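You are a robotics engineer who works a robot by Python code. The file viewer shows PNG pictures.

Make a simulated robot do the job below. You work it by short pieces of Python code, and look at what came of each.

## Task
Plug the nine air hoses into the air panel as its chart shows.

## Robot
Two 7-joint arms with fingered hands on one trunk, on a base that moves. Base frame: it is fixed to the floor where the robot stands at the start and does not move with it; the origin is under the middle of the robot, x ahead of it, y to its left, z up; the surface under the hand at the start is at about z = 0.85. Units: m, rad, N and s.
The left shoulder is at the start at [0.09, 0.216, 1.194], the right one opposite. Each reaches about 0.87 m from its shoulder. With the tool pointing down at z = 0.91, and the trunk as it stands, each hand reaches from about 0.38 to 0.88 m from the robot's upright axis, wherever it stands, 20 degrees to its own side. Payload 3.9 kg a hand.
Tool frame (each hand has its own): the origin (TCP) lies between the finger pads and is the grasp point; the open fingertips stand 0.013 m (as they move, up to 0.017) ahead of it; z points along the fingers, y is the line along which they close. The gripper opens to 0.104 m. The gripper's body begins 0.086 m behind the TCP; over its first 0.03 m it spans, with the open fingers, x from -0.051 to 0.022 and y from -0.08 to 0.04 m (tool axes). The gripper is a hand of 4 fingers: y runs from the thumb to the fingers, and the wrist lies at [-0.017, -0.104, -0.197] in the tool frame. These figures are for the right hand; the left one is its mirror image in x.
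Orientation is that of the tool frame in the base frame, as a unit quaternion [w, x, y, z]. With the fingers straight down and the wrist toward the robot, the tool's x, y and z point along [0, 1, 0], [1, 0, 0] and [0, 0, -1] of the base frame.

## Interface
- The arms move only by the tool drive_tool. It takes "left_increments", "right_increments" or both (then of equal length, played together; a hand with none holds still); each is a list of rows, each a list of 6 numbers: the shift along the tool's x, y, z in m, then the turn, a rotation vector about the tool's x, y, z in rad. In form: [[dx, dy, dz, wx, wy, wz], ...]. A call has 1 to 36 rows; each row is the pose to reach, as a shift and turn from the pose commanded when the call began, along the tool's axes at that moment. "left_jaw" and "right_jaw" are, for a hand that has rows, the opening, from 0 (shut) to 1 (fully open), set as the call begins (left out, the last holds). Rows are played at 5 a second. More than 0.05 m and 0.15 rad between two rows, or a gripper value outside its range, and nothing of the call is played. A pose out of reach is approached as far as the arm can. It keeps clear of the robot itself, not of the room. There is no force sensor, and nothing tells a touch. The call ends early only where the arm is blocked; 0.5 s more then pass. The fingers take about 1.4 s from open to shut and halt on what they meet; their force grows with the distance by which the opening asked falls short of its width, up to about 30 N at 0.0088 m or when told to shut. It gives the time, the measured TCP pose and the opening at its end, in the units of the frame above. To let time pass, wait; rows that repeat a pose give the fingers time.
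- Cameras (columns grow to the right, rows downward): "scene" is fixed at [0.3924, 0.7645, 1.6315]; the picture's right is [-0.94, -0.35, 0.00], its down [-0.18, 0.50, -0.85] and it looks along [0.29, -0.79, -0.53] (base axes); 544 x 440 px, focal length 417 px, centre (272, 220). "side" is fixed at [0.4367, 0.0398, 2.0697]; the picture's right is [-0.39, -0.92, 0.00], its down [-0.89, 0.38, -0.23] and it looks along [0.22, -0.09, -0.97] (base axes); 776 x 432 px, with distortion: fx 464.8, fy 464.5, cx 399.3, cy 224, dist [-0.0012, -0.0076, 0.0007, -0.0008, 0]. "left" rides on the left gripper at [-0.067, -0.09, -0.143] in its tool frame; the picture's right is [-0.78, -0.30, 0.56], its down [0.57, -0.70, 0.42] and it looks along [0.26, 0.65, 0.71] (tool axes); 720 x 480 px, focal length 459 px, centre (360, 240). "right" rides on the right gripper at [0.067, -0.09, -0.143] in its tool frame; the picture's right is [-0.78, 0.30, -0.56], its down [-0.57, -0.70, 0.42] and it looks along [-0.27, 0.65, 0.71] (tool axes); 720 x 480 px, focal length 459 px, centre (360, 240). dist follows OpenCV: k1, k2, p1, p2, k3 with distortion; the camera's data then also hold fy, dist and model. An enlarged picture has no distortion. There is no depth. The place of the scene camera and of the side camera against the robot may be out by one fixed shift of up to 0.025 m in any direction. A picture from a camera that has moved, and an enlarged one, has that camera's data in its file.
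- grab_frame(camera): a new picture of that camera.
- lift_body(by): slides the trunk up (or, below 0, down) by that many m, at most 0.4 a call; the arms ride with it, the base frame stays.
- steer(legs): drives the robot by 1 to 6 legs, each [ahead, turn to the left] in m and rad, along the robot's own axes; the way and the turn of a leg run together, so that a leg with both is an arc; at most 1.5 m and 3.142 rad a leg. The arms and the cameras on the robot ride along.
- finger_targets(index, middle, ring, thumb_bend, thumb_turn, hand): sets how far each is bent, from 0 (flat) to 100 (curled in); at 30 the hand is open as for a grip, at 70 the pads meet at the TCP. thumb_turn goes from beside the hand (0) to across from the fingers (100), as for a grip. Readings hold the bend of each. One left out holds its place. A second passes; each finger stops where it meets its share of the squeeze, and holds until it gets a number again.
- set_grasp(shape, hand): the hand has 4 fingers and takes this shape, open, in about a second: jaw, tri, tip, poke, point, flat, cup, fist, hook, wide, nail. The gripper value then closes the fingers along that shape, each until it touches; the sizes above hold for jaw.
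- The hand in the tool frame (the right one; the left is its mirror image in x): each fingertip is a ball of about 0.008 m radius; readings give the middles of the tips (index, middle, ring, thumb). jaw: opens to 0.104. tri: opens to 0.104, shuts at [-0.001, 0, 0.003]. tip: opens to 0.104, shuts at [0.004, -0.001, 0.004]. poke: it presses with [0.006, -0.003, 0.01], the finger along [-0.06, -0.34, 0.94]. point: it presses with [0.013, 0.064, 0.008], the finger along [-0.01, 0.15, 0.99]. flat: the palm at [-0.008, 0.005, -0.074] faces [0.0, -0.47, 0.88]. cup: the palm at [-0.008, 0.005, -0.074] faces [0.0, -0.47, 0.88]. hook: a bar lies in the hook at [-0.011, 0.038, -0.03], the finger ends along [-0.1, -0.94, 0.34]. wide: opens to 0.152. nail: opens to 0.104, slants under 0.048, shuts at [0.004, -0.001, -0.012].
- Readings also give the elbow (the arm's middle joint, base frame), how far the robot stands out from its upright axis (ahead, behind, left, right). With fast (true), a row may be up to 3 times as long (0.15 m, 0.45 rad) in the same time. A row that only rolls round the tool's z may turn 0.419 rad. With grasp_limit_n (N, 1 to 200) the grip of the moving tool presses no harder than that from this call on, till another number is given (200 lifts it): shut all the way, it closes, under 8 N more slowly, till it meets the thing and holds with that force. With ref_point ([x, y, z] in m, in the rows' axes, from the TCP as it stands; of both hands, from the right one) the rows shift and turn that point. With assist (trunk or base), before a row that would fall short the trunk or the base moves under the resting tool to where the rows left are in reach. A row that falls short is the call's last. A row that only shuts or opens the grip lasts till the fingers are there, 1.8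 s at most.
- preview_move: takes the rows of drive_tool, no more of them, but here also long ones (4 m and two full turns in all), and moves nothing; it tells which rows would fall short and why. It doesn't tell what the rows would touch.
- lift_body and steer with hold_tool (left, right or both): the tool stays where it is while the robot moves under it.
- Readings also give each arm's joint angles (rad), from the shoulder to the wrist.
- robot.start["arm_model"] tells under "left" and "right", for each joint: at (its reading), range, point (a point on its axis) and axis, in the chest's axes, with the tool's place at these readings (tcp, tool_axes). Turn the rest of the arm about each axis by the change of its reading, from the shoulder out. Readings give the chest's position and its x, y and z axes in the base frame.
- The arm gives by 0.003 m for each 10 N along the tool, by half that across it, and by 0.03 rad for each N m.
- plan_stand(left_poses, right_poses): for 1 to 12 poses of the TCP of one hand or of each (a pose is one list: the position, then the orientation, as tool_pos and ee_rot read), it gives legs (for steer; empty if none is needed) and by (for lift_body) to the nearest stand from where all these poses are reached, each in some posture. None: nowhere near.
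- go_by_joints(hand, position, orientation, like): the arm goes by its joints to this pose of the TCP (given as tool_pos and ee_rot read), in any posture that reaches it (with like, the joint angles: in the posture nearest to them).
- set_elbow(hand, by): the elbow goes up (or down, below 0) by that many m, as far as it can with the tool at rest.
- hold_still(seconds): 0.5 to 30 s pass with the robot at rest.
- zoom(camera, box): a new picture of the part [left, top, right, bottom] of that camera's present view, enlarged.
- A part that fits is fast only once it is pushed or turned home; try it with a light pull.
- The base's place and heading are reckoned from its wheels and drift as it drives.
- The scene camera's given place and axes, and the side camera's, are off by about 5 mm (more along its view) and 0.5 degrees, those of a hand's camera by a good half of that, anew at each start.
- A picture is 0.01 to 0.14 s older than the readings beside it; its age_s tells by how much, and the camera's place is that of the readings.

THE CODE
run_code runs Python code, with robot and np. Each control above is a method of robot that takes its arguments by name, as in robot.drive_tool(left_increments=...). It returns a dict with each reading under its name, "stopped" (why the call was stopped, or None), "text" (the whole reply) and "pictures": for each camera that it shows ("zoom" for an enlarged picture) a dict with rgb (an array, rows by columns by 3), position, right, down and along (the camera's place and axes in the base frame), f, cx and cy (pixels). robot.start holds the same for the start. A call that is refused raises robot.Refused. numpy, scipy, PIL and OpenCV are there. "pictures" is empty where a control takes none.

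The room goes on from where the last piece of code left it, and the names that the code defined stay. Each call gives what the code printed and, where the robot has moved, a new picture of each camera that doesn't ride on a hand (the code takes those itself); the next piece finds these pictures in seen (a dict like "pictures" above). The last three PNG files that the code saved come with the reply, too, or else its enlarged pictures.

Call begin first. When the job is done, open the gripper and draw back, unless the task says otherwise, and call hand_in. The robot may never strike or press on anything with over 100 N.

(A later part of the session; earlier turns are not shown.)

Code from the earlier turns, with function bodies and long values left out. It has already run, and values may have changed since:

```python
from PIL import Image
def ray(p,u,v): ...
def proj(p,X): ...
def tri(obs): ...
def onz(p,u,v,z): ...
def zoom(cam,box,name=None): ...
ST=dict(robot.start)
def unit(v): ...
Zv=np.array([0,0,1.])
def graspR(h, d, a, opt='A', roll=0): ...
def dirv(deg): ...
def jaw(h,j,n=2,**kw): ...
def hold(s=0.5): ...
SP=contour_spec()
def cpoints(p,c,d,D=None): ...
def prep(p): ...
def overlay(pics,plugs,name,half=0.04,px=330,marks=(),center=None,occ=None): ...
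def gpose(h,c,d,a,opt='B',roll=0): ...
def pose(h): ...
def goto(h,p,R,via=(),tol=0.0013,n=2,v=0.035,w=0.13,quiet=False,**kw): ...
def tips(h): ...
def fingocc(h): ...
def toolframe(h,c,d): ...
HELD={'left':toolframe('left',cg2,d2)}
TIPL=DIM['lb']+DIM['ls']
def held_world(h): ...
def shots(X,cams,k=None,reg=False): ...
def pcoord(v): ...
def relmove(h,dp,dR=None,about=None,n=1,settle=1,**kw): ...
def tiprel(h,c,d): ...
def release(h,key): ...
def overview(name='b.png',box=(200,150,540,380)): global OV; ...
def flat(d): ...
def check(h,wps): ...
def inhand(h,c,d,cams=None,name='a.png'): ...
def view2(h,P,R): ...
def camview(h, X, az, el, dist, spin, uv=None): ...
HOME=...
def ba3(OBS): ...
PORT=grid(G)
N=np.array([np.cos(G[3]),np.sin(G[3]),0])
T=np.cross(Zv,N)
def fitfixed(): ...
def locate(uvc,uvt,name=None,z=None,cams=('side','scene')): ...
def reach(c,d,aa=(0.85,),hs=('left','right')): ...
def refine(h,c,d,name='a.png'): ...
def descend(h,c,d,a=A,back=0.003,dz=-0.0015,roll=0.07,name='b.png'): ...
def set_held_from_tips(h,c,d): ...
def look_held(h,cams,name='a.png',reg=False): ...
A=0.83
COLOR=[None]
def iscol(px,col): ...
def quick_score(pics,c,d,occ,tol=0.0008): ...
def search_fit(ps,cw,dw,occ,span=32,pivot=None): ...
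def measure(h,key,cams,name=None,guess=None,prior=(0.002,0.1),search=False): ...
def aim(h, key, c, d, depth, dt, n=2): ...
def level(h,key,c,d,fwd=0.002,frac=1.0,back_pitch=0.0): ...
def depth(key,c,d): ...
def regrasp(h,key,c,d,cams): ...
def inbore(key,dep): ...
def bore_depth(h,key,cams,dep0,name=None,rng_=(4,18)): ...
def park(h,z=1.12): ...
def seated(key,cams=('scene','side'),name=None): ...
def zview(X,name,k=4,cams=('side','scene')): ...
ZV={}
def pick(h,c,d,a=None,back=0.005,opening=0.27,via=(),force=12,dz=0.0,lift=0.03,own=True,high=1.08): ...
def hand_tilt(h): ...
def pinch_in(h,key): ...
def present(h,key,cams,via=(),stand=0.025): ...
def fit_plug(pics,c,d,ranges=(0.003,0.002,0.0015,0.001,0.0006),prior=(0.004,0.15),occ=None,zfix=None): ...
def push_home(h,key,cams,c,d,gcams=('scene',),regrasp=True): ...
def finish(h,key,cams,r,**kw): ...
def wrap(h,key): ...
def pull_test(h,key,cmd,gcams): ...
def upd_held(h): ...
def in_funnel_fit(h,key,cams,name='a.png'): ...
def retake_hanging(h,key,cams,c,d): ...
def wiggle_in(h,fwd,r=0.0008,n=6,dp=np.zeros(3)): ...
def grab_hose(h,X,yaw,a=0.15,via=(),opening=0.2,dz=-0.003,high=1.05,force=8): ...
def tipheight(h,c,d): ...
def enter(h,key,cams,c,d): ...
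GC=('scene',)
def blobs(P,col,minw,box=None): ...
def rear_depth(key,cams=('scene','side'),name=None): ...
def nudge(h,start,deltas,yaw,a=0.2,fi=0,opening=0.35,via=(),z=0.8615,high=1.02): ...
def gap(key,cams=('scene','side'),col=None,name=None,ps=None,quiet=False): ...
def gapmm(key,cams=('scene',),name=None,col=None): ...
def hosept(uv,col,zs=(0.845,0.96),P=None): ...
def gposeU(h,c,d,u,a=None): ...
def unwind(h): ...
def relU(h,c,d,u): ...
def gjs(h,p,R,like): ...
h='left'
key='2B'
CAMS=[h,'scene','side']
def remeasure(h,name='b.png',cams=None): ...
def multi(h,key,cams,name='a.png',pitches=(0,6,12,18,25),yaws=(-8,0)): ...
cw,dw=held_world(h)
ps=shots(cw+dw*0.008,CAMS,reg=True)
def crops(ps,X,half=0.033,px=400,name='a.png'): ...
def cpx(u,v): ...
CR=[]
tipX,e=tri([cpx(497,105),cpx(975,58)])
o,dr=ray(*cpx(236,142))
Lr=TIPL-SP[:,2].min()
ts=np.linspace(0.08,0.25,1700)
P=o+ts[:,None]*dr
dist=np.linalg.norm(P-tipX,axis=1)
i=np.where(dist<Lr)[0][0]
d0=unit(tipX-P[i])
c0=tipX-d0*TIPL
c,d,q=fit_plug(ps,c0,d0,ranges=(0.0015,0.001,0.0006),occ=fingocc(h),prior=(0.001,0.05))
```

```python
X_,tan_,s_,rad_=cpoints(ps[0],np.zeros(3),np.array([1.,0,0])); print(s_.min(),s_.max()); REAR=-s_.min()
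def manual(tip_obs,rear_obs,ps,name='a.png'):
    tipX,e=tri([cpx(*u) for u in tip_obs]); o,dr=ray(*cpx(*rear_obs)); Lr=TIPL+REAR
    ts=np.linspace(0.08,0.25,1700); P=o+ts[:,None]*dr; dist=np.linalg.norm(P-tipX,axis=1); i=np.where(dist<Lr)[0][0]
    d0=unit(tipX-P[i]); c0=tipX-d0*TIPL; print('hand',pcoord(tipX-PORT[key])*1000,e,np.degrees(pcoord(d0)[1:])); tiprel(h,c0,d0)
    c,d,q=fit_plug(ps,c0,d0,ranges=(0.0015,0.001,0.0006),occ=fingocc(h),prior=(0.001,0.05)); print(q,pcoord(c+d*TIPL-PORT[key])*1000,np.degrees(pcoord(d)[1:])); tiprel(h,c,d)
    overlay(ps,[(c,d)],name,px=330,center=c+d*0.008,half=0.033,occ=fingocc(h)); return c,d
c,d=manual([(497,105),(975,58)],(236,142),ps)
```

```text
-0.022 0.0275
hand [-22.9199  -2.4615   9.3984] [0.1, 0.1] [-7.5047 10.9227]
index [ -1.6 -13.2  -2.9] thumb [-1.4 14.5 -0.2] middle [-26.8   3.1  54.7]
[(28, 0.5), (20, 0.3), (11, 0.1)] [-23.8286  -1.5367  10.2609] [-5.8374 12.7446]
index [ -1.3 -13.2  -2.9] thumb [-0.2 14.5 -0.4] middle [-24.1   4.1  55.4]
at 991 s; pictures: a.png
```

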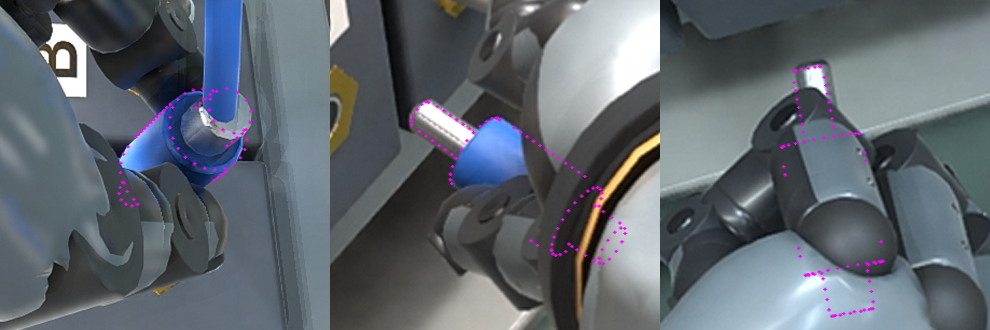

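```python
def local(h,key,name='a.png',guess=None):
    cw,dw=guess or held_world(h); ps=shots(cw+dw*0.008,CAMS,reg=True)
    c,d,q=fit_plug(ps,cw,dw,ranges=(0.002,0.0015,0.001,0.0006),occ=fingocc(h),prior=(0.001,0.05))
    print(key,'tip',np.round(pcoord(c+d*TIPL-PORT[key])*1000,1),'ang',np.round(np.degrees(pcoord(d)[1:]),1),q,'tilt %.2f'%hand_tilt(h),'w',ST[h+'_gripper_width']); tiprel(h,c,d)
    overlay(ps,[(c,d)],name,px=330,center=c+d*0.012,half=0.033,occ=fingocc(h),marks=[PORT[key]]); globals()['PS']=ps; return c,d
c=c+pcoord(np.zeros(3))*0
aim(h,key,c,d,-0.009,unit(N+Zv*0.09)); c,d=local(h,key)
```

```text
2B tip [-9.4 -2.5 -2. ] ang [-1.   1.9] [(41, 0.7), (17, 0.2), (3, 0.1)] tilt 0.69 w 0.003
index [ -0.4 -13.2  -2.2] thumb [ 0.1 14.6 -0. ] middle [-26.8   4.5  54.4]
at 993 s; pictures: scene, side, a.png
```

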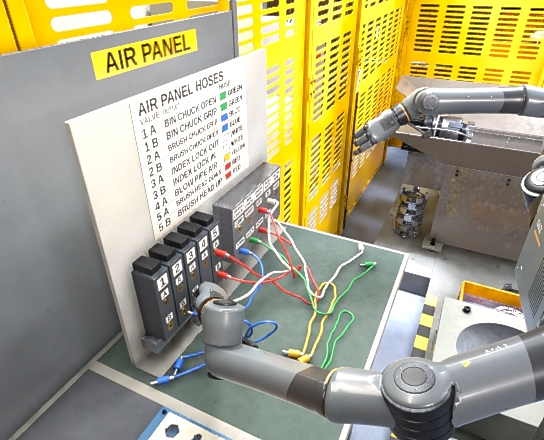

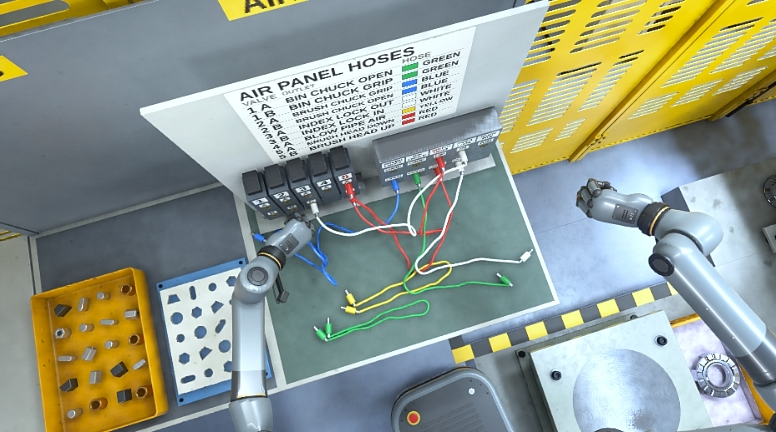

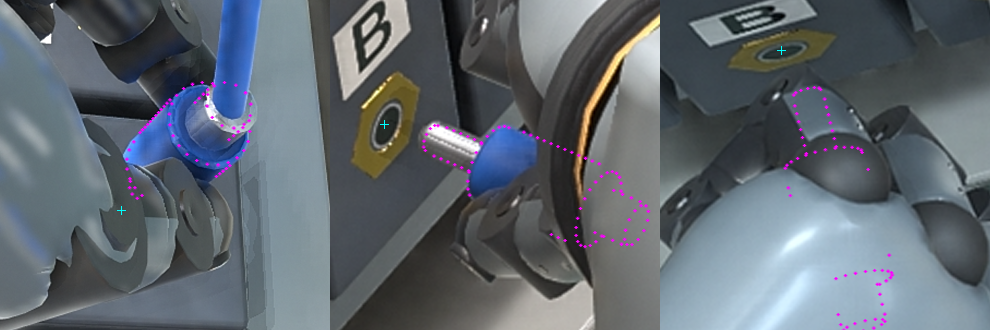

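```python
c=c+T*0.0007+Zv*0.0005
aim(h,key,c,d,-0.003,unit(N+Zv*0.15)); c,d=local(h,key); crops(PS,PORT[key]-N*0.008,half=0.022,name='b.png')
```

```text
2B tip [-2.9  2.6  0.1] ang [-0.8  9.7] [(31, 0.5), (4, 0.1), (3, 0.0)] tilt 0.80 w 0.003
index [ -0.2 -13.7  -3. ] thumb [-0.1 14.1 -0.8] middle [-25.7   3.4  54.2]
at 993 s; pictures: scene, side, a.png, b.png
```

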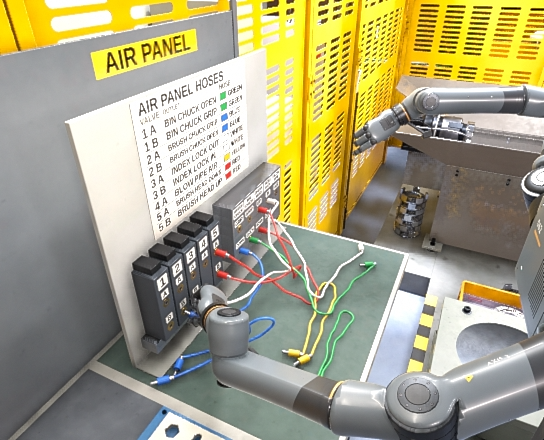

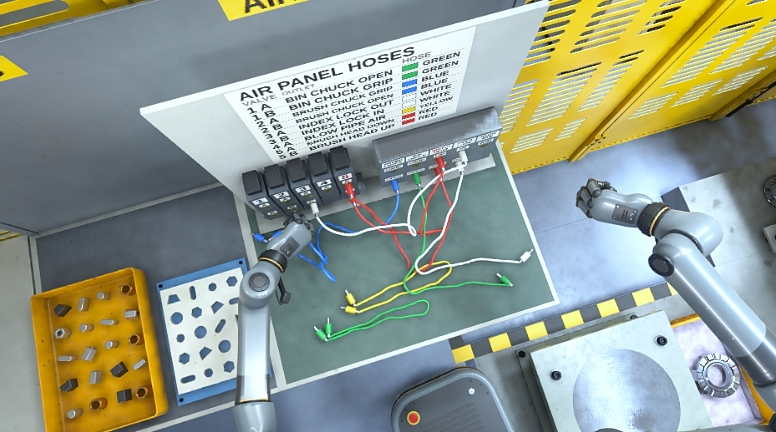

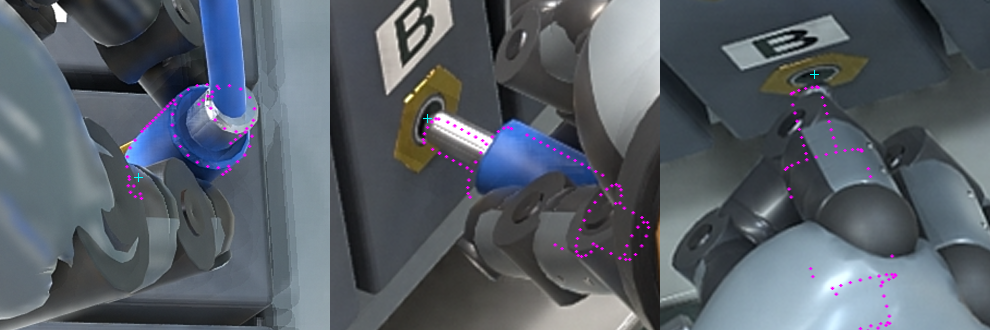

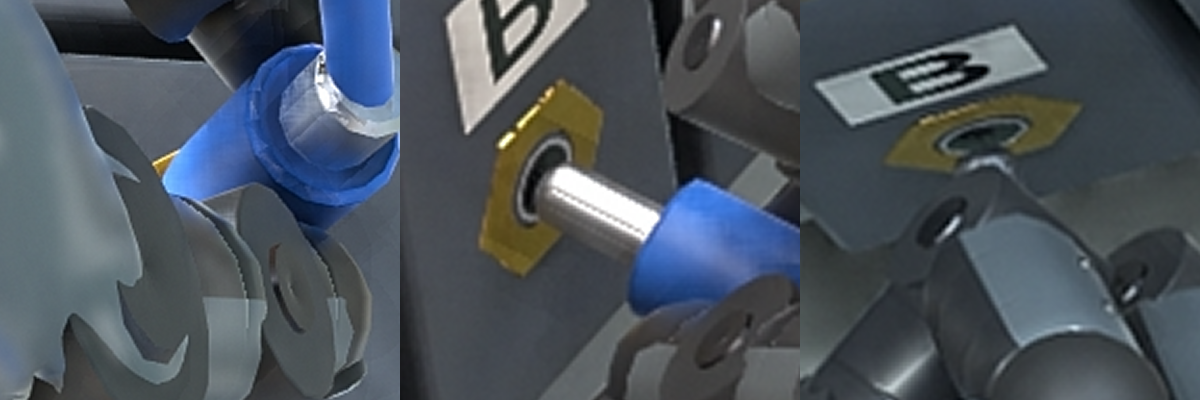

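```python
Pp,e1=tri([cpx(543,180),cpx(986,136)]); Pt,e2=tri([cpx(554,191),cpx(986,160)])
print(pcoord(Pp-PORT[key])*1000,e1,pcoord(Pt-PORT[key])*1000,e2,pcoord(Pt-Pp)*1000)
c,d=manual([(554,191),(986,160)],(362,98),PS)
```

```text
[-0.2453 -0.1685 -0.47  ] [0.1, 0.1] [-2.6097  0.6104 -0.5397] [0.3, 0.3] [-2.3644  0.7789 -0.0697]
hand [-2.6097  0.6104 -0.5397] [0.3, 0.3] [-3.9511  8.2728]
index [  0.4 -13.3  -3.1] thumb [-1.1 14.5 -0.7] middle [-27.4   1.9  53.5]
[(32, 0.8), (13, 0.2), (7, 0.0)] [-2.9447  0.9776 -0.108 ] [-2.404   8.5093]
index [  0.3 -12.9  -3.5] thumb [-0.4 14.9 -1.1] middle [-26.9   3.2  53.3]
at 993 s; pictures: a.png
```

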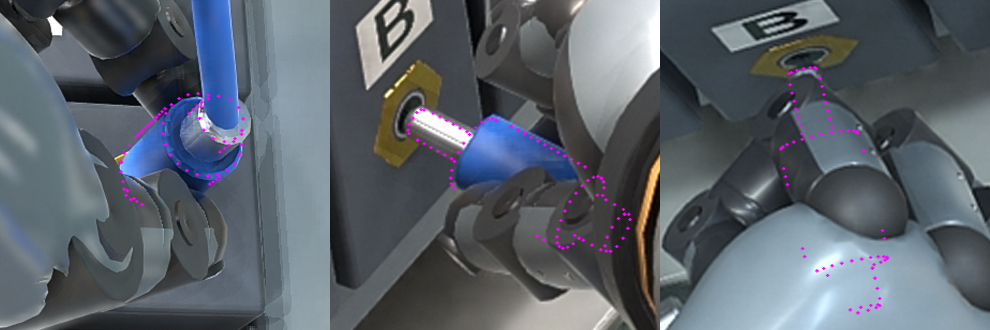

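```python
aim(h,key,c,d,0.0022,unit(N+Zv*0.12)); c,d=local(h,key,'b.png')
off=c-PORT[key]; off-=N*(off@N)
level(h,key,c,d,0.001,1.0,0.0)
HELD[h]=toolframe(h,*inbore(key,0.002))
wiggle_in(h,0.004,n=6)
c,d=local(h,key,guess=inbore(key,0.005)); print(gapmm(key,GC,name='c.png'))
```

```text
2B tip [ 1.3 -1.6 -1.4] ang [1.2 5.9] [(35, 0.4), (23, 0.1), (4, 0.1)] tilt 0.77 w 0.0047
index [  0.4 -14.3  -3.4] thumb [ 0.4 13.5  1.2] middle [-27.6   3.9  52.9]
2B tip [ 5.2 -0.2  0.2] ang [-0.3 -0.9] [(42, 0.3), (16, 0.1), (3, 0.1)] tilt 0.76 w 0.0043
index [  4.2 -13.   -2.9] thumb [ 4.  13.6  1.1] middle [-31.3   3.1  50.1]
6.28
at 998 s; pictures: scene, side, b.png, a.png, c.png
```

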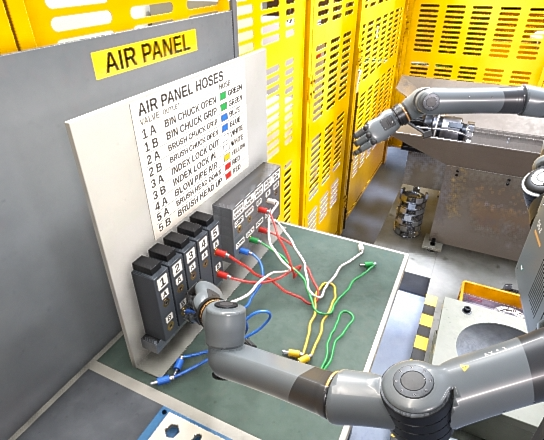

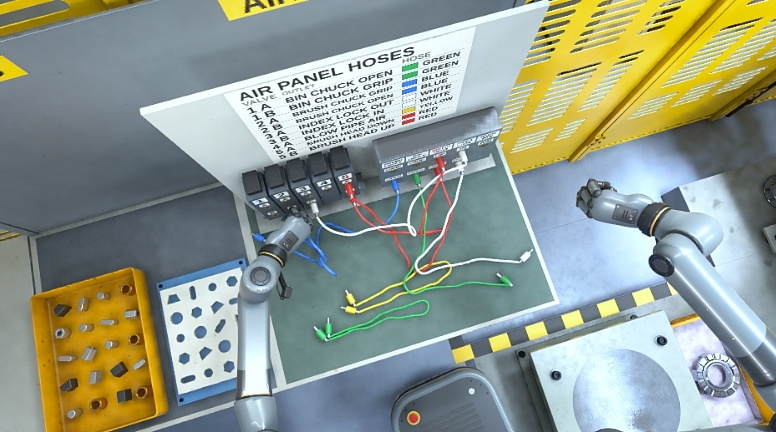

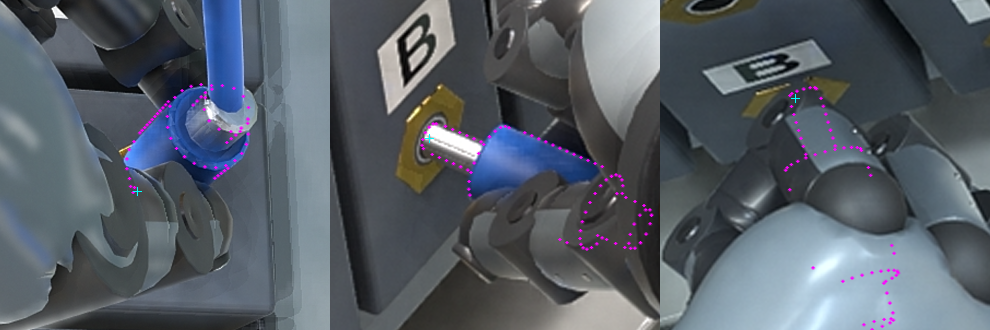

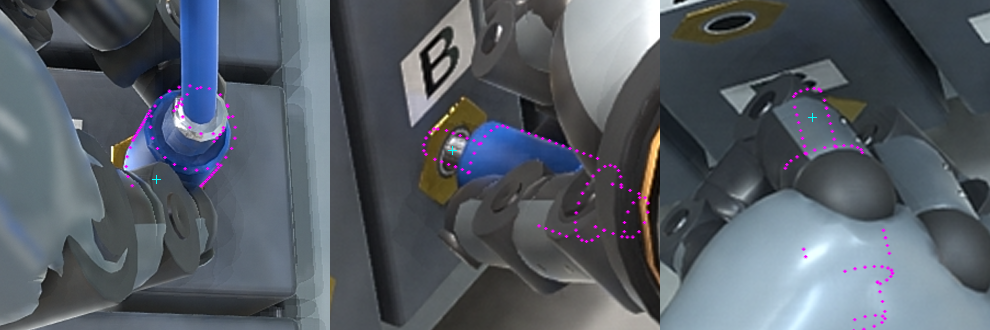

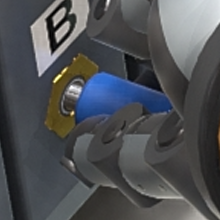

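```python
finish(h,key,CAMS,inbore(key,0.0082))
```

```text
let go: gap 6.2 (fit 6.3)
index [ -5.4 -19.2  -0. ] thumb [-7.1 19.9 -3. ] middle [-35.1   8.9  40. ]
cmd 17 pinch 8.8 gap 5.8 ch -0.0012 | cmd 19 pinch 10.8 gap 5.0 ch -0.0017 | cmd 21 pinch 11.9 gap 4.0 ch -0.0020 | cmd 23 pinch 15.7 gap -0.2 ch -0.0010
under pull: gap -0.2 pinch -18.1 0.0017 0.0113
home True
left at [0.5647 0.581  1.0792] err 4.9mm 0.007rad q [0.665, 2.059, -1.154, 1.576, -0.03, 0.504, 0.787]
2B final gap [0.0, -0.6]
at 1018 s; pictures: scene, side, b.png, a.png, c.png
```

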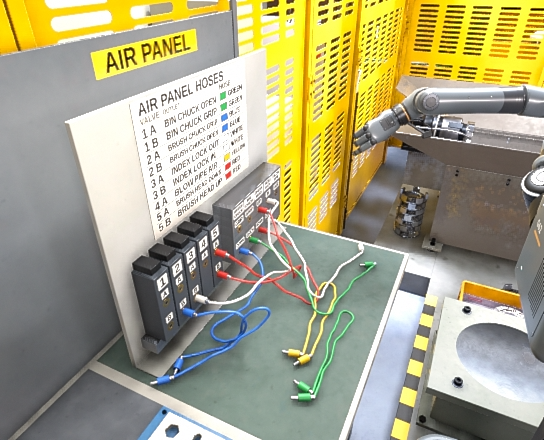

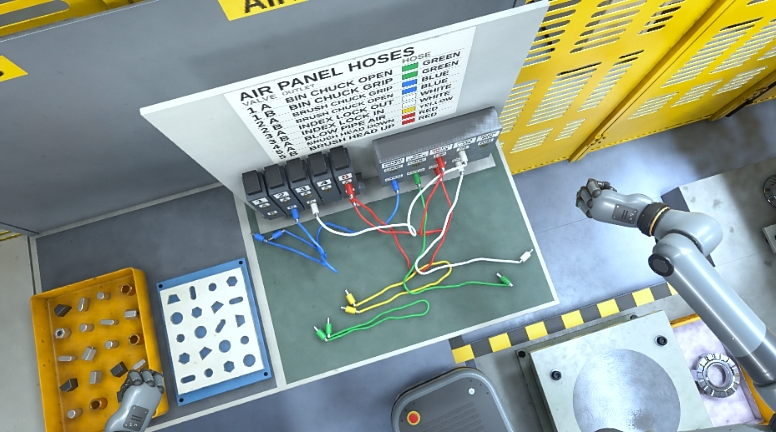

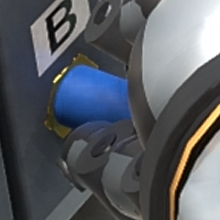

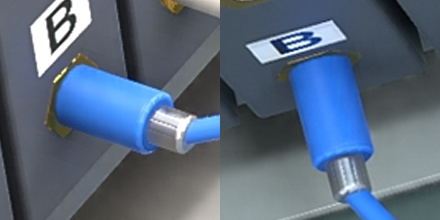

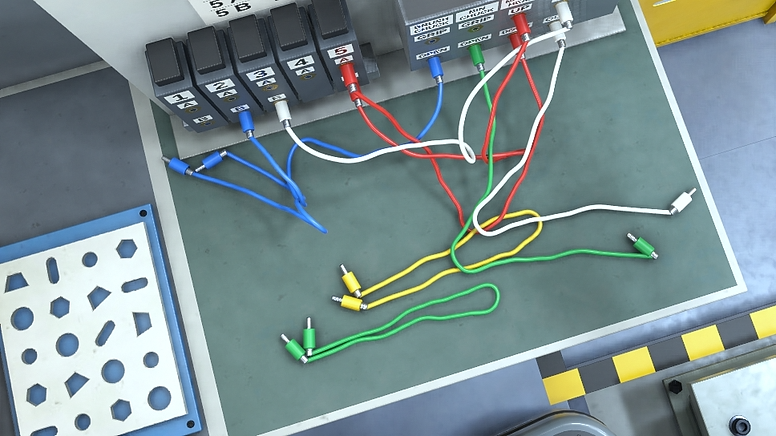

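```python
zview(np.array([0.73,0.2,0.88]),'a.png',5)
COLOR[0]='blue'
cA,dA=locate((177,165),(163,156),'b.png'); cB,dB=locate((212,160),(196,170),'c.png')
```

```text
plug [0.8241 0.291  0.8651] yaw 37 pitch 3 [(29, 0.1), (40, 0.1)]
plug [0.8145 0.2448 0.8586] yaw 101 pitch 5 [(63, 0.3), (42, 0.3)]
at 1018 s; pictures: a.png, b.png, c.png
```

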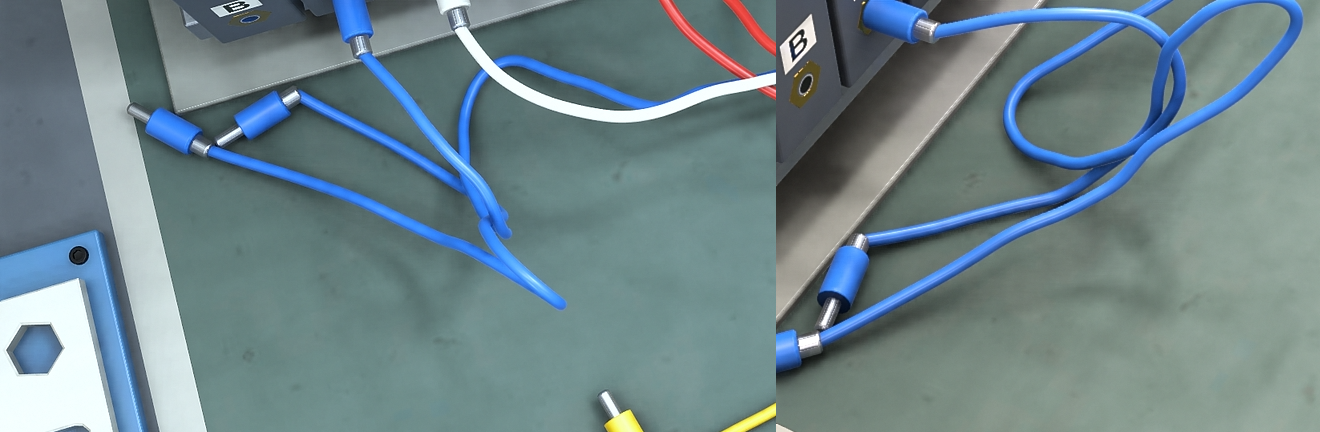

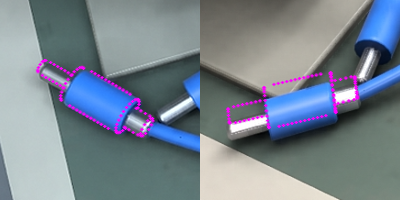

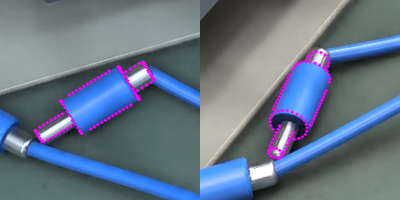

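```python
for uv in [(230,157),(270,171),(310,183),(350,198),(400,225),(450,245),(510,268),(560,303)]: print('a',uv,hosept(uv,'blue',zs=(0.848,0.98)))
for uv in [(320,107),(350,125),(380,139),(410,156),(445,177)]: print('b',uv,hosept(uv,'blue',zs=(0.848,0.98)))
for uv in [(385,78),(420,122),(450,158),(480,192),(500,225),(465,130),(485,75)]: print('B2',uv,hosept(uv,'blue',zs=(0.848,0.98)))
print(onz(ZV['side'],175,112,0.857),onz(ZV['side'],300,88,0.857))
zview(np.array([0.73,0.2,0.88]),'a.png',5)
```

```text
a (230, 157) [(array([0.7989, 0.2682, 0.8605]), 14.5), (array([0.7902, 0.2627, 0.89  ]), 30.5), (array([0.7833, 0.2583, 0.9135]), 10.0)]
a (270, 171) [(array([0.782 , 0.2503, 0.8645]), 13.5), (array([0.7701, 0.243 , 0.907 ]), 10.5)]
a (310, 183) [(array([0.7665, 0.2323, 0.868 ]), 13.0), (array([0.7576, 0.2271, 0.901 ]), 11.0)]
a (350, 198) [(array([0.7481, 0.2142, 0.877 ]), 13.5), (array([0.743 , 0.2113, 0.897 ]), 10.5), (array([0.7337, 0.206 , 0.9335]), 9.0), (array([0.7222, 0.1995, 0.9785]), 2.5)]
a (400, 225) [(array([0.7206, 0.193 , 0.892 ]), 26.5), (array([0.7153, 0.1901, 0.9145]), 9.5)]
a (450, 245) [(array([0.6967, 0.1708, 0.9095]), 39.5), (array([0.686 , 0.1653, 0.9585]), 42.5)]
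a (510, 268) [(array([0.6719, 0.1461, 0.9175]), 12.5)]
a (560, 303) [(array([0.6374, 0.1258, 0.9625]), 30.0)]
b (320, 107) [(array([0.807 , 0.2149, 0.856 ]), 11.5)]
b (350, 125) [(array([0.7913, 0.2034, 0.8555]), 11.5)]
b (380, 139) [(array([0.7779, 0.1913, 0.8545]), 11.5), (array([0.7574, 0.1821, 0.929 ]), 3.0), (array([0.7437, 0.1759, 0.979 ]), 1.5)]
b (410, 156) [(array([0.7627, 0.1796, 0.8545]), 11.5), (array([0.7523, 0.1751, 0.894 ]), 10.0), (array([0.7383, 0.169 , 0.9475]), 12.0), (array([0.7305, 0.1656, 0.977 ]), 5.5)]
b (445, 177) [(array([0.7444, 0.1663, 0.8545]), 13.5), (array([0.7385, 0.1638, 0.8785]), 9.5), (array([0.7173, 0.155 , 0.964 ]), 18.5)]
B2 (385, 78) [(array([0.7781, 0.1655, 0.9565]), 10.0)]
B2 (420, 122) [(array([0.7638, 0.1626, 0.9065]), 38.5), (array([0.748 , 0.1566, 0.964 ]), 9.5)]
B2 (450, 158) [(array([0.7488, 0.1585, 0.8715]), 9.5), (array([0.7299, 0.1512, 0.9455]), 12.5), (array([0.7255, 0.1495, 0.963 ]), 5.5)]
B2 (480, 192) [(array([0.7305, 0.1523, 0.8495]), 4.0), (array([0.7265, 0.1508, 0.8665]), 21.0), (array([0.7035, 0.1419, 0.964 ]), 18.5)]
B2 (500, 225) [(array([0.6999, 0.1451, 0.8925]), 35.0), (array([0.6877, 0.1401, 0.9485]), 32.5)]
B2 (465, 130) [(array([0.7638, 0.147 , 0.8565]), 10.5), (array([0.7464, 0.1412, 0.9225]), 13.0), (array([0.7394, 0.1389, 0.949 ]), 6.0)]
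B2 (485, 75) [(array([0.7858, 0.1255, 0.8645]), 33.5), (array([0.769 , 0.1213, 0.924 ]), 10.5)]
[0.8352 0.288  0.857 ] [0.8209 0.2211 0.857 ]
at 1018 s; pictures: a.png
```

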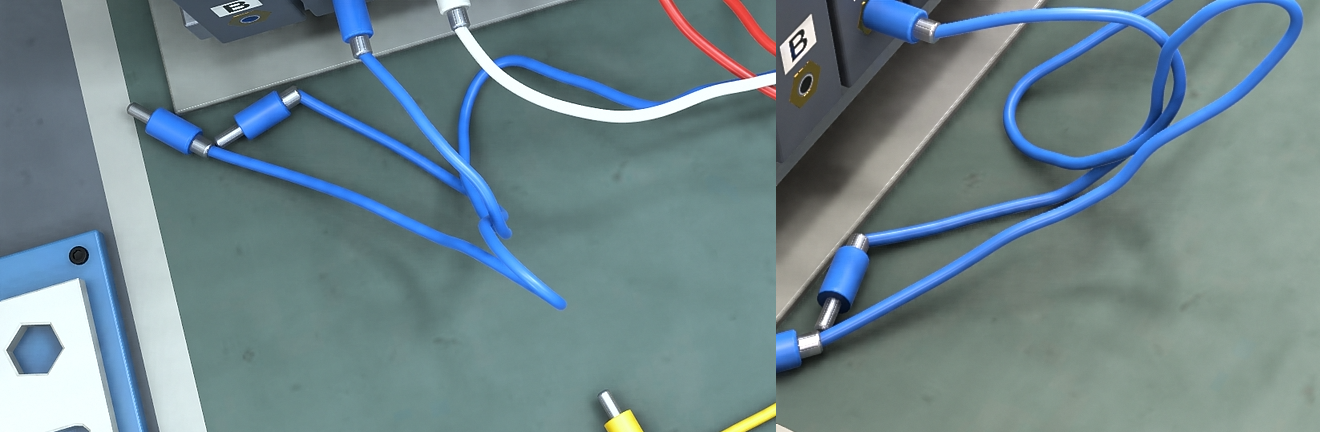

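```python
h='left'
X=np.array([0.780,0.248,0.865])
print(grab_hose(h,X,25,a=0.45,opening=0.2,dz=-0.002,force=10,high=1.0))
```

```text
0.0 [[-0.0068, 0.0039, 0.0048], [0.0104, -0.0023, -0.0516], [0.0305, -0.0073, -0.061], [-0.0005, -0.0133, 0.0042]]
True
at 1027 s; pictures: scene, side, a.png
```

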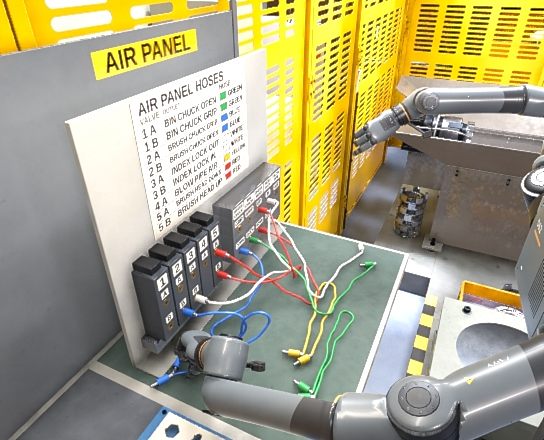

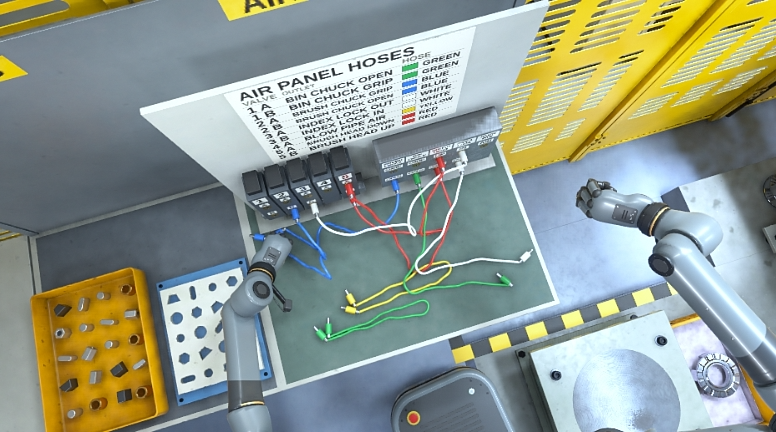

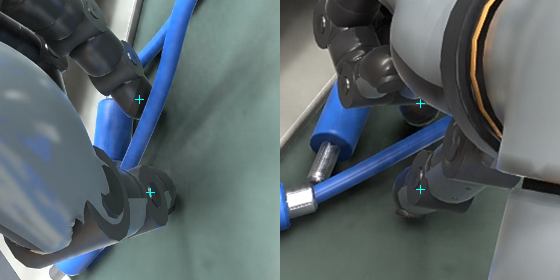

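```python
p,R=pose(h)
goto(h,p+np.array([-0.15,0.0,0.002]),R,via=[(p+np.array([-0.03,0.005,0.003]),R)],v=0.01,n=0); hold(0.5)
overview('a.png')
z=zoom('scene',(130,270,330,420)); Image.fromarray(z['rgb']).save('b.png')
```

```text
left at [0.6306 0.2486 0.8704] err 2.3mm 0.001rad q [1.058, 1.374, -1.47, 1.599, -1.4, 0.183, 2.433]
at 1031 s; pictures: scene, side, a.png, b.png
```

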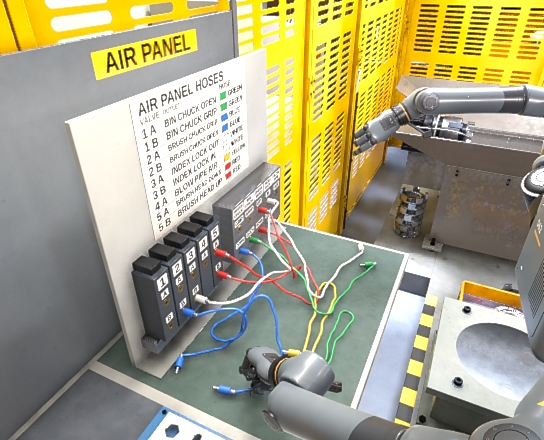

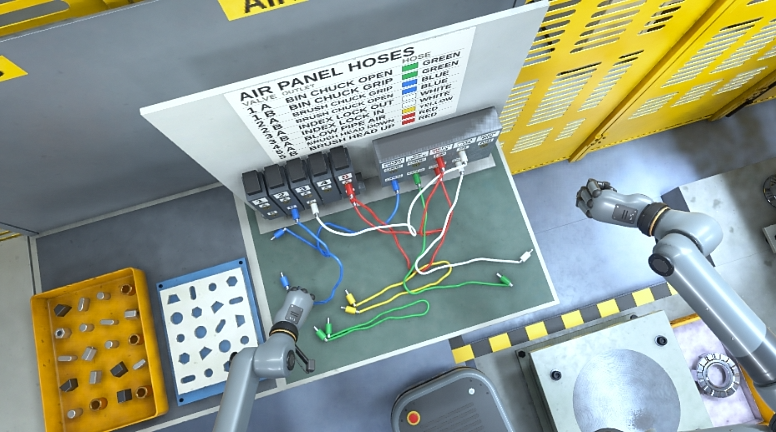

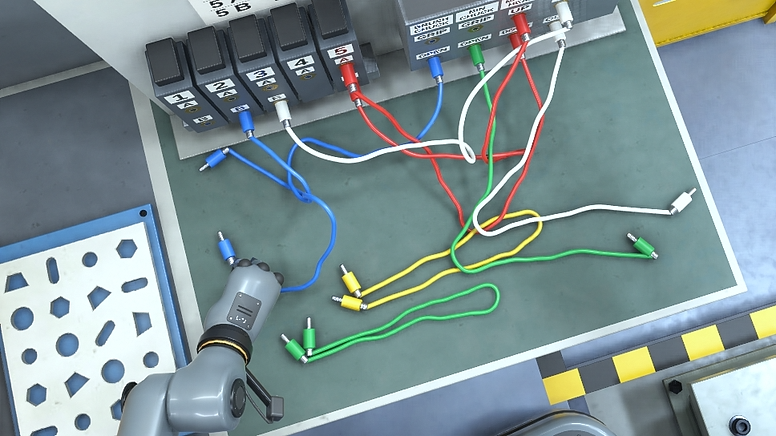

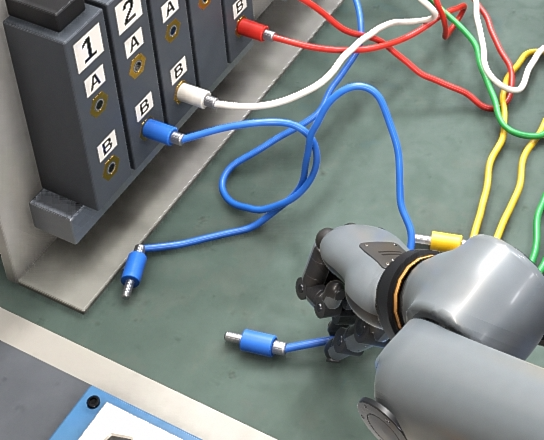

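```python
jaw(h,0.25,4); relmove(h,Zv*0.05,n=5); p,R=pose(h)
goto(h,np.array([0.58,0.5,1.08]),graspR(h,dirv(30),A,'B'),via=[(p+Zv*0.1,R)],n=0,quiet=True)
overview('a.png')
```

```text
at 1037 s; pictures: scene, side, a.png
```

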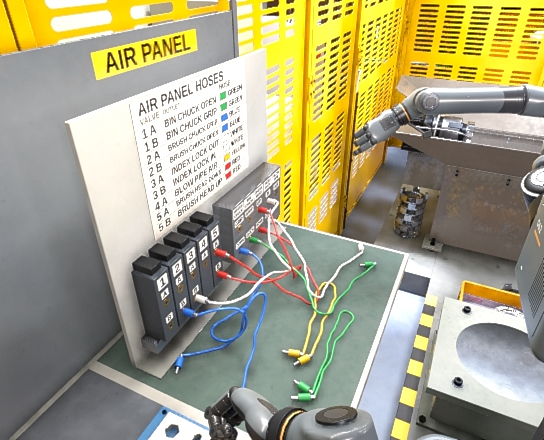

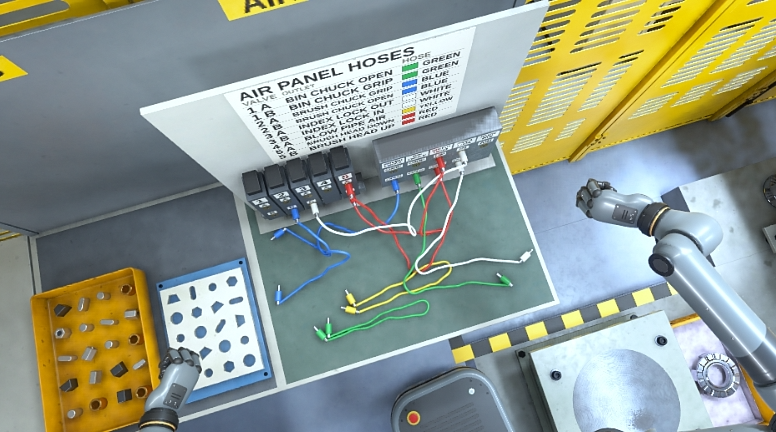

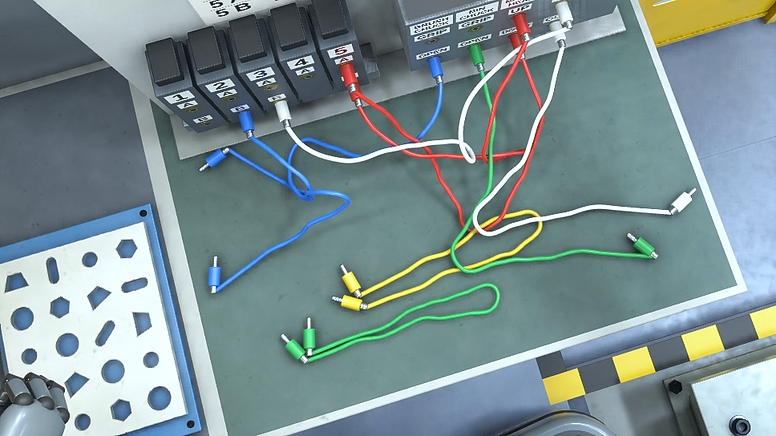

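```python
zview(np.array([0.76,0.2,0.86]),'b.png',6)
u=proj(ZV['side'],np.array([0.789,0.2015,0.8545])); print(u)
img=prep(ZV['side']); best=[]
for dv in range(-25,26):
    if iscol(img[int(u[1])+dv,int(u[0])][None,None,:],'blue').any(): best.append(dv)
v=u[1]+np.mean(best); X=onz(ZV['side'],u[0],v,0.8545); print(best,X)
p,R=gpose(h,X+Zv*0.003,dirv(12),0.75)
wps=[(p+np.array([-0.05,0.06,0.14]),R),(p+np.array([-0.035,0.045,0.03]),R),(p+Zv*0.016,R)]
if check(h,wps+[(p,R)]):
    jaw(h,0.18,1,grasp_limit_n=10)
    goto(h,*wps[-1],via=wps[:-1],v=0.02,quiet=True); goto(h,p,R,v=0.005,n=0)
    tp=tips(h); print(tp[[0,3]]); overlay(shots(X,[h,'scene']),[],'a.png',center=X,px=330,marks=[tp[0],tp[3]],half=0.05)
```

```text
[366.3839 163.9846]
[-19, -18, -17, -16, -15, -14, -13, -12, -11, -10, -9, -8, -7, -6, -5, -4, -3, -2, -1] [0.7933 0.1999 0.8545]
left at [0.7937 0.2014 0.866 ] err 3.7mm 0.006rad q [0.949, 0.792, -1.23, 0.915, -0.429, 0.251, 0.932]
[[0.7968 0.1837 0.8604]
 [0.791  0.2181 0.8601]]
at 1046 s; pictures: scene, side, b.png, a.png
```

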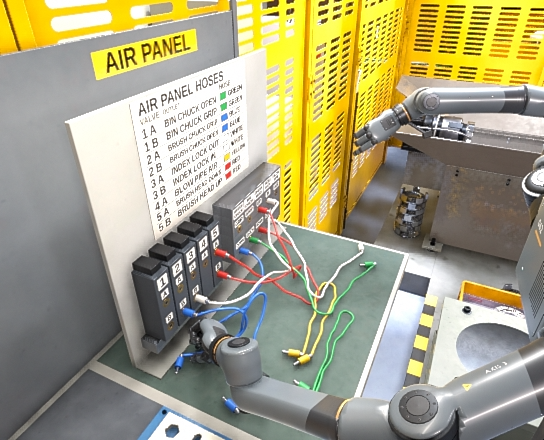

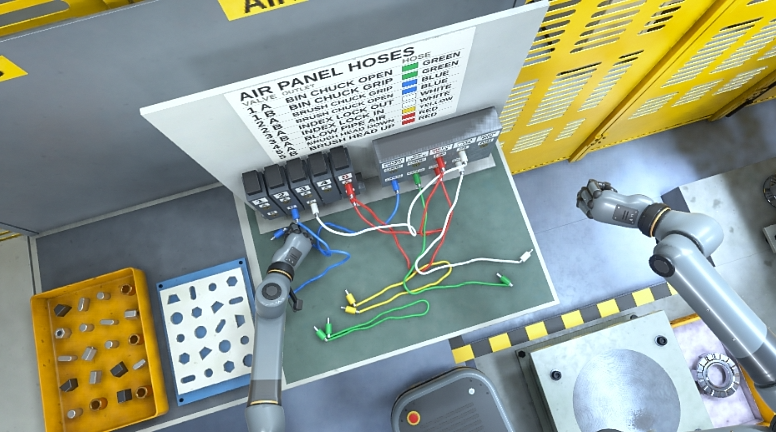

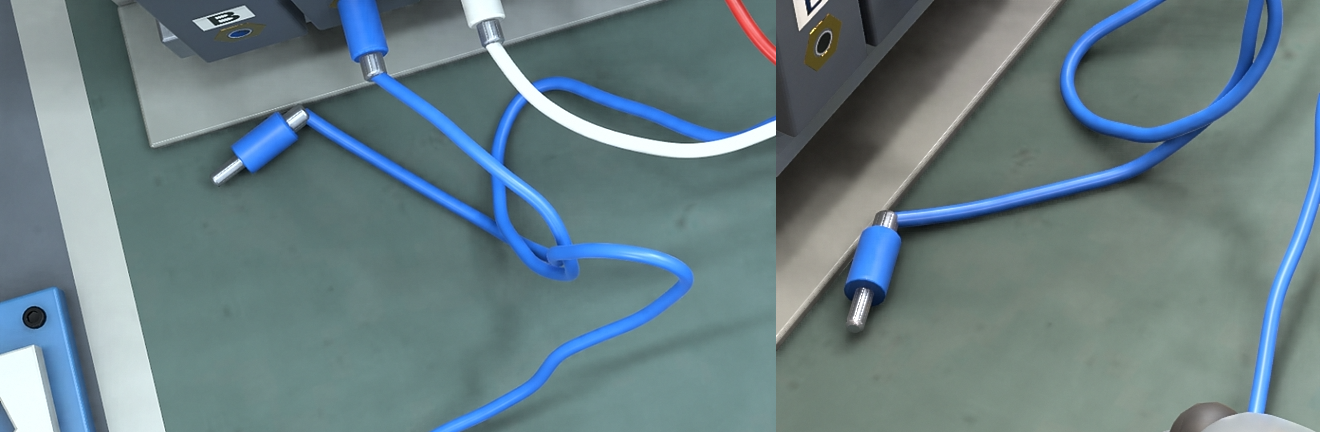

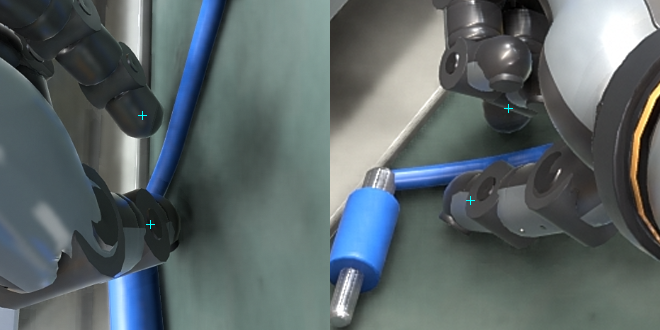

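```python
jaw(h,0.0,4,grasp_limit_n=10); print(tips(h)[[0,3]],ST['left_fingertips'])
p,R=pose(h)
goto(h,p+np.array([-0.03,0.025,0.012]),R,via=[(p+np.array([-0.004,0.002,0.008]),R)],v=0.006,n=0); hold(0.5)
tp=tips(h); overlay(shots(tp[0],[h,'scene','side']),[],'a.png',center=tp[0],px=330,marks=[tp[0],tp[3]],half=0.06)
```

```text
[[0.7944 0.1934 0.8593]
 [0.7969 0.1984 0.8656]] [[-0.0066, 0.0035, 0.0041], [0.0105, -0.0031, -0.0475], [0.0307, -0.0065, -0.0558], [0.0012, 0.0013, 0.0016]]
left at [0.765  0.2273 0.8747] err 4.5mm 0.005rad q [0.888, 0.946, -1.21, 1.112, -0.45, 0.213, 0.963]
at 1055 s; pictures: scene, side, a.png
```

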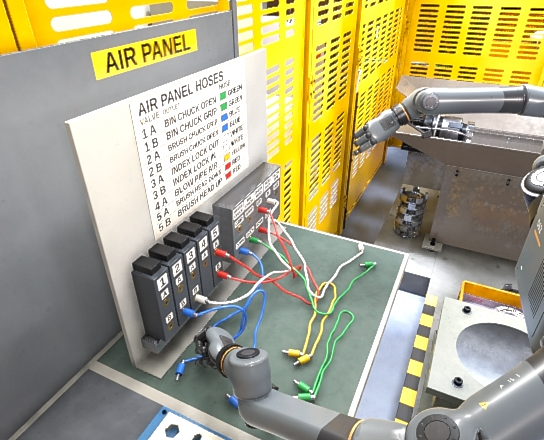

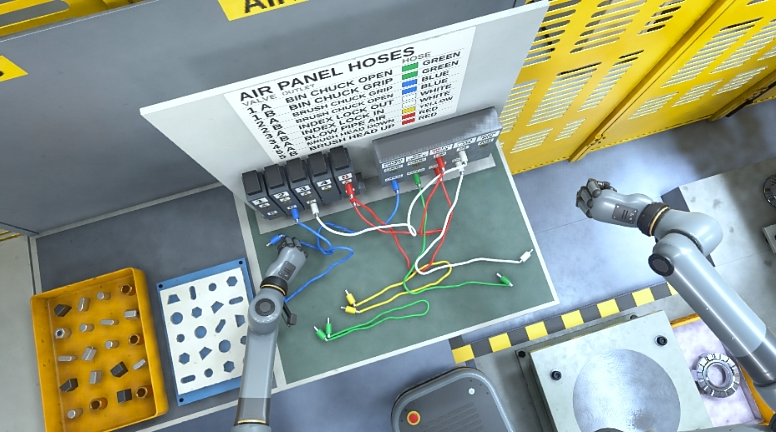

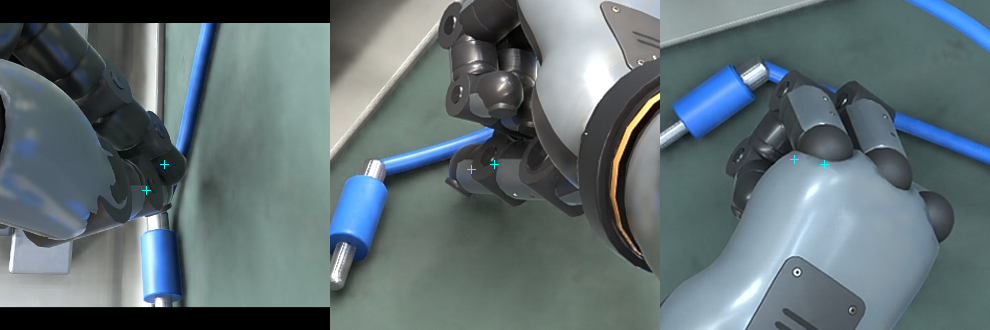

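```python
jaw(h,0.2,3); p,R=pose(h)
goto(h,np.array([0.58,0.52,1.08]),graspR(h,dirv(30),A,'B'),via=[(p+np.array([-0.02,0.02,0.04]),R),(p+np.array([-0.06,0.06,0.15]),R)],n=0,quiet=True)
overview('a.png'); zview(np.array([0.76,0.22,0.86]),'b.png',6)
```

```text
at 1061 s; pictures: scene, side, a.png, b.png
```

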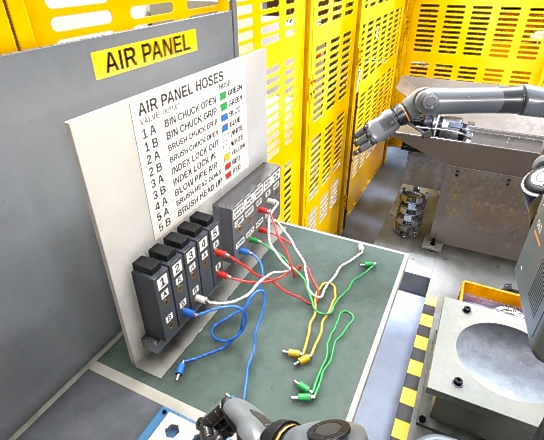

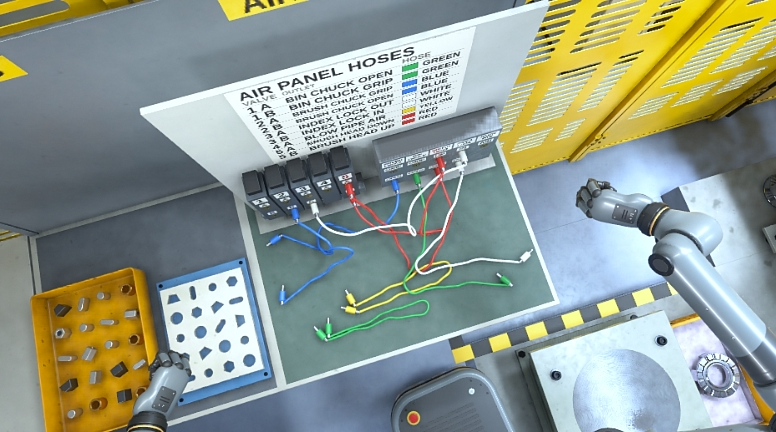

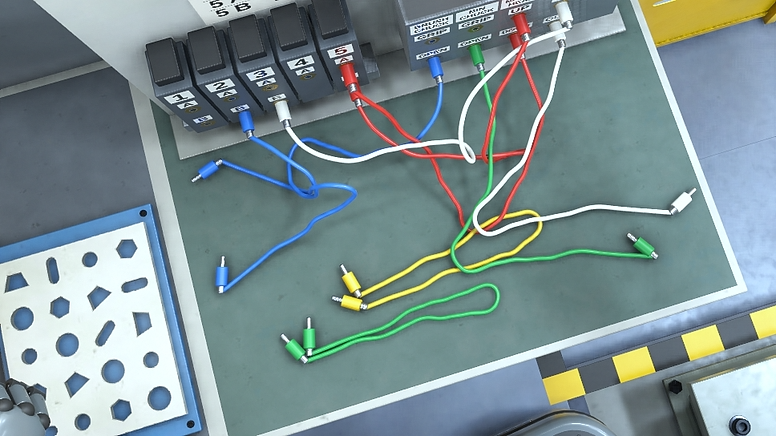

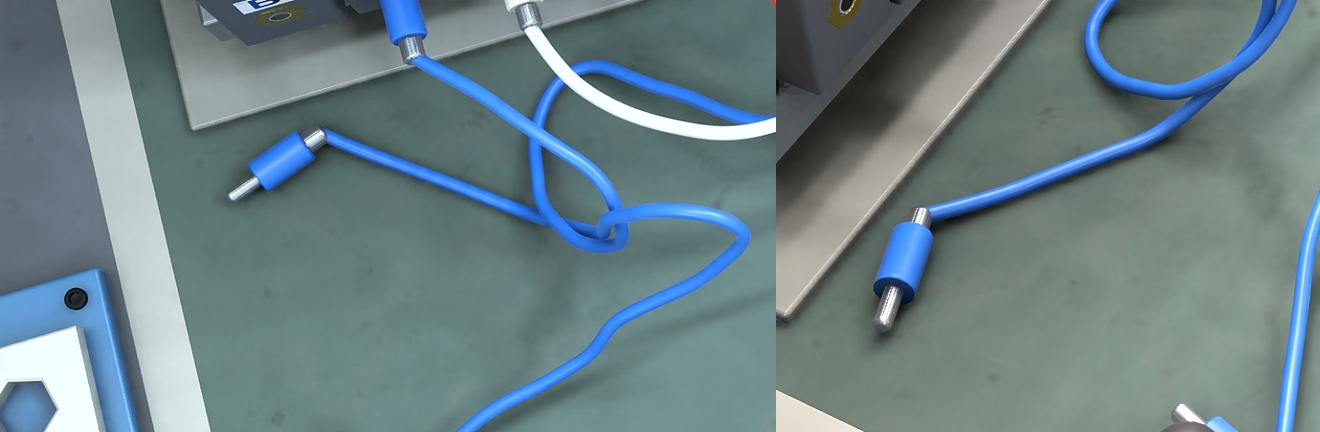

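```python
goto(h,*HOME[h],n=0,quiet=True); overview('c.png')
c,d=locate((222,277),(223,257),'b.png'); zview(c,'a.png',6)
dh=flat(d); lf=np.cross(Zv,dh)
for bk in(0,0.004,0.007): print(bk,[np.round(proj(ZV['side'],c-dh*bk+lf*0.018*s)) for s in(1,-1)])
```

```text
plug [0.6533 0.2887 0.8585] yaw -21 pitch 3 [(35, 0.2), (54, 0.2)]
0 [array([345., 219.]), array([428., 217.])]
0.004 [array([345., 229.]), array([428., 226.])]
0.007 [array([345., 235.]), array([427., 233.])]
at 1062 s; pictures: scene, side, c.png, b.png, a.png
```

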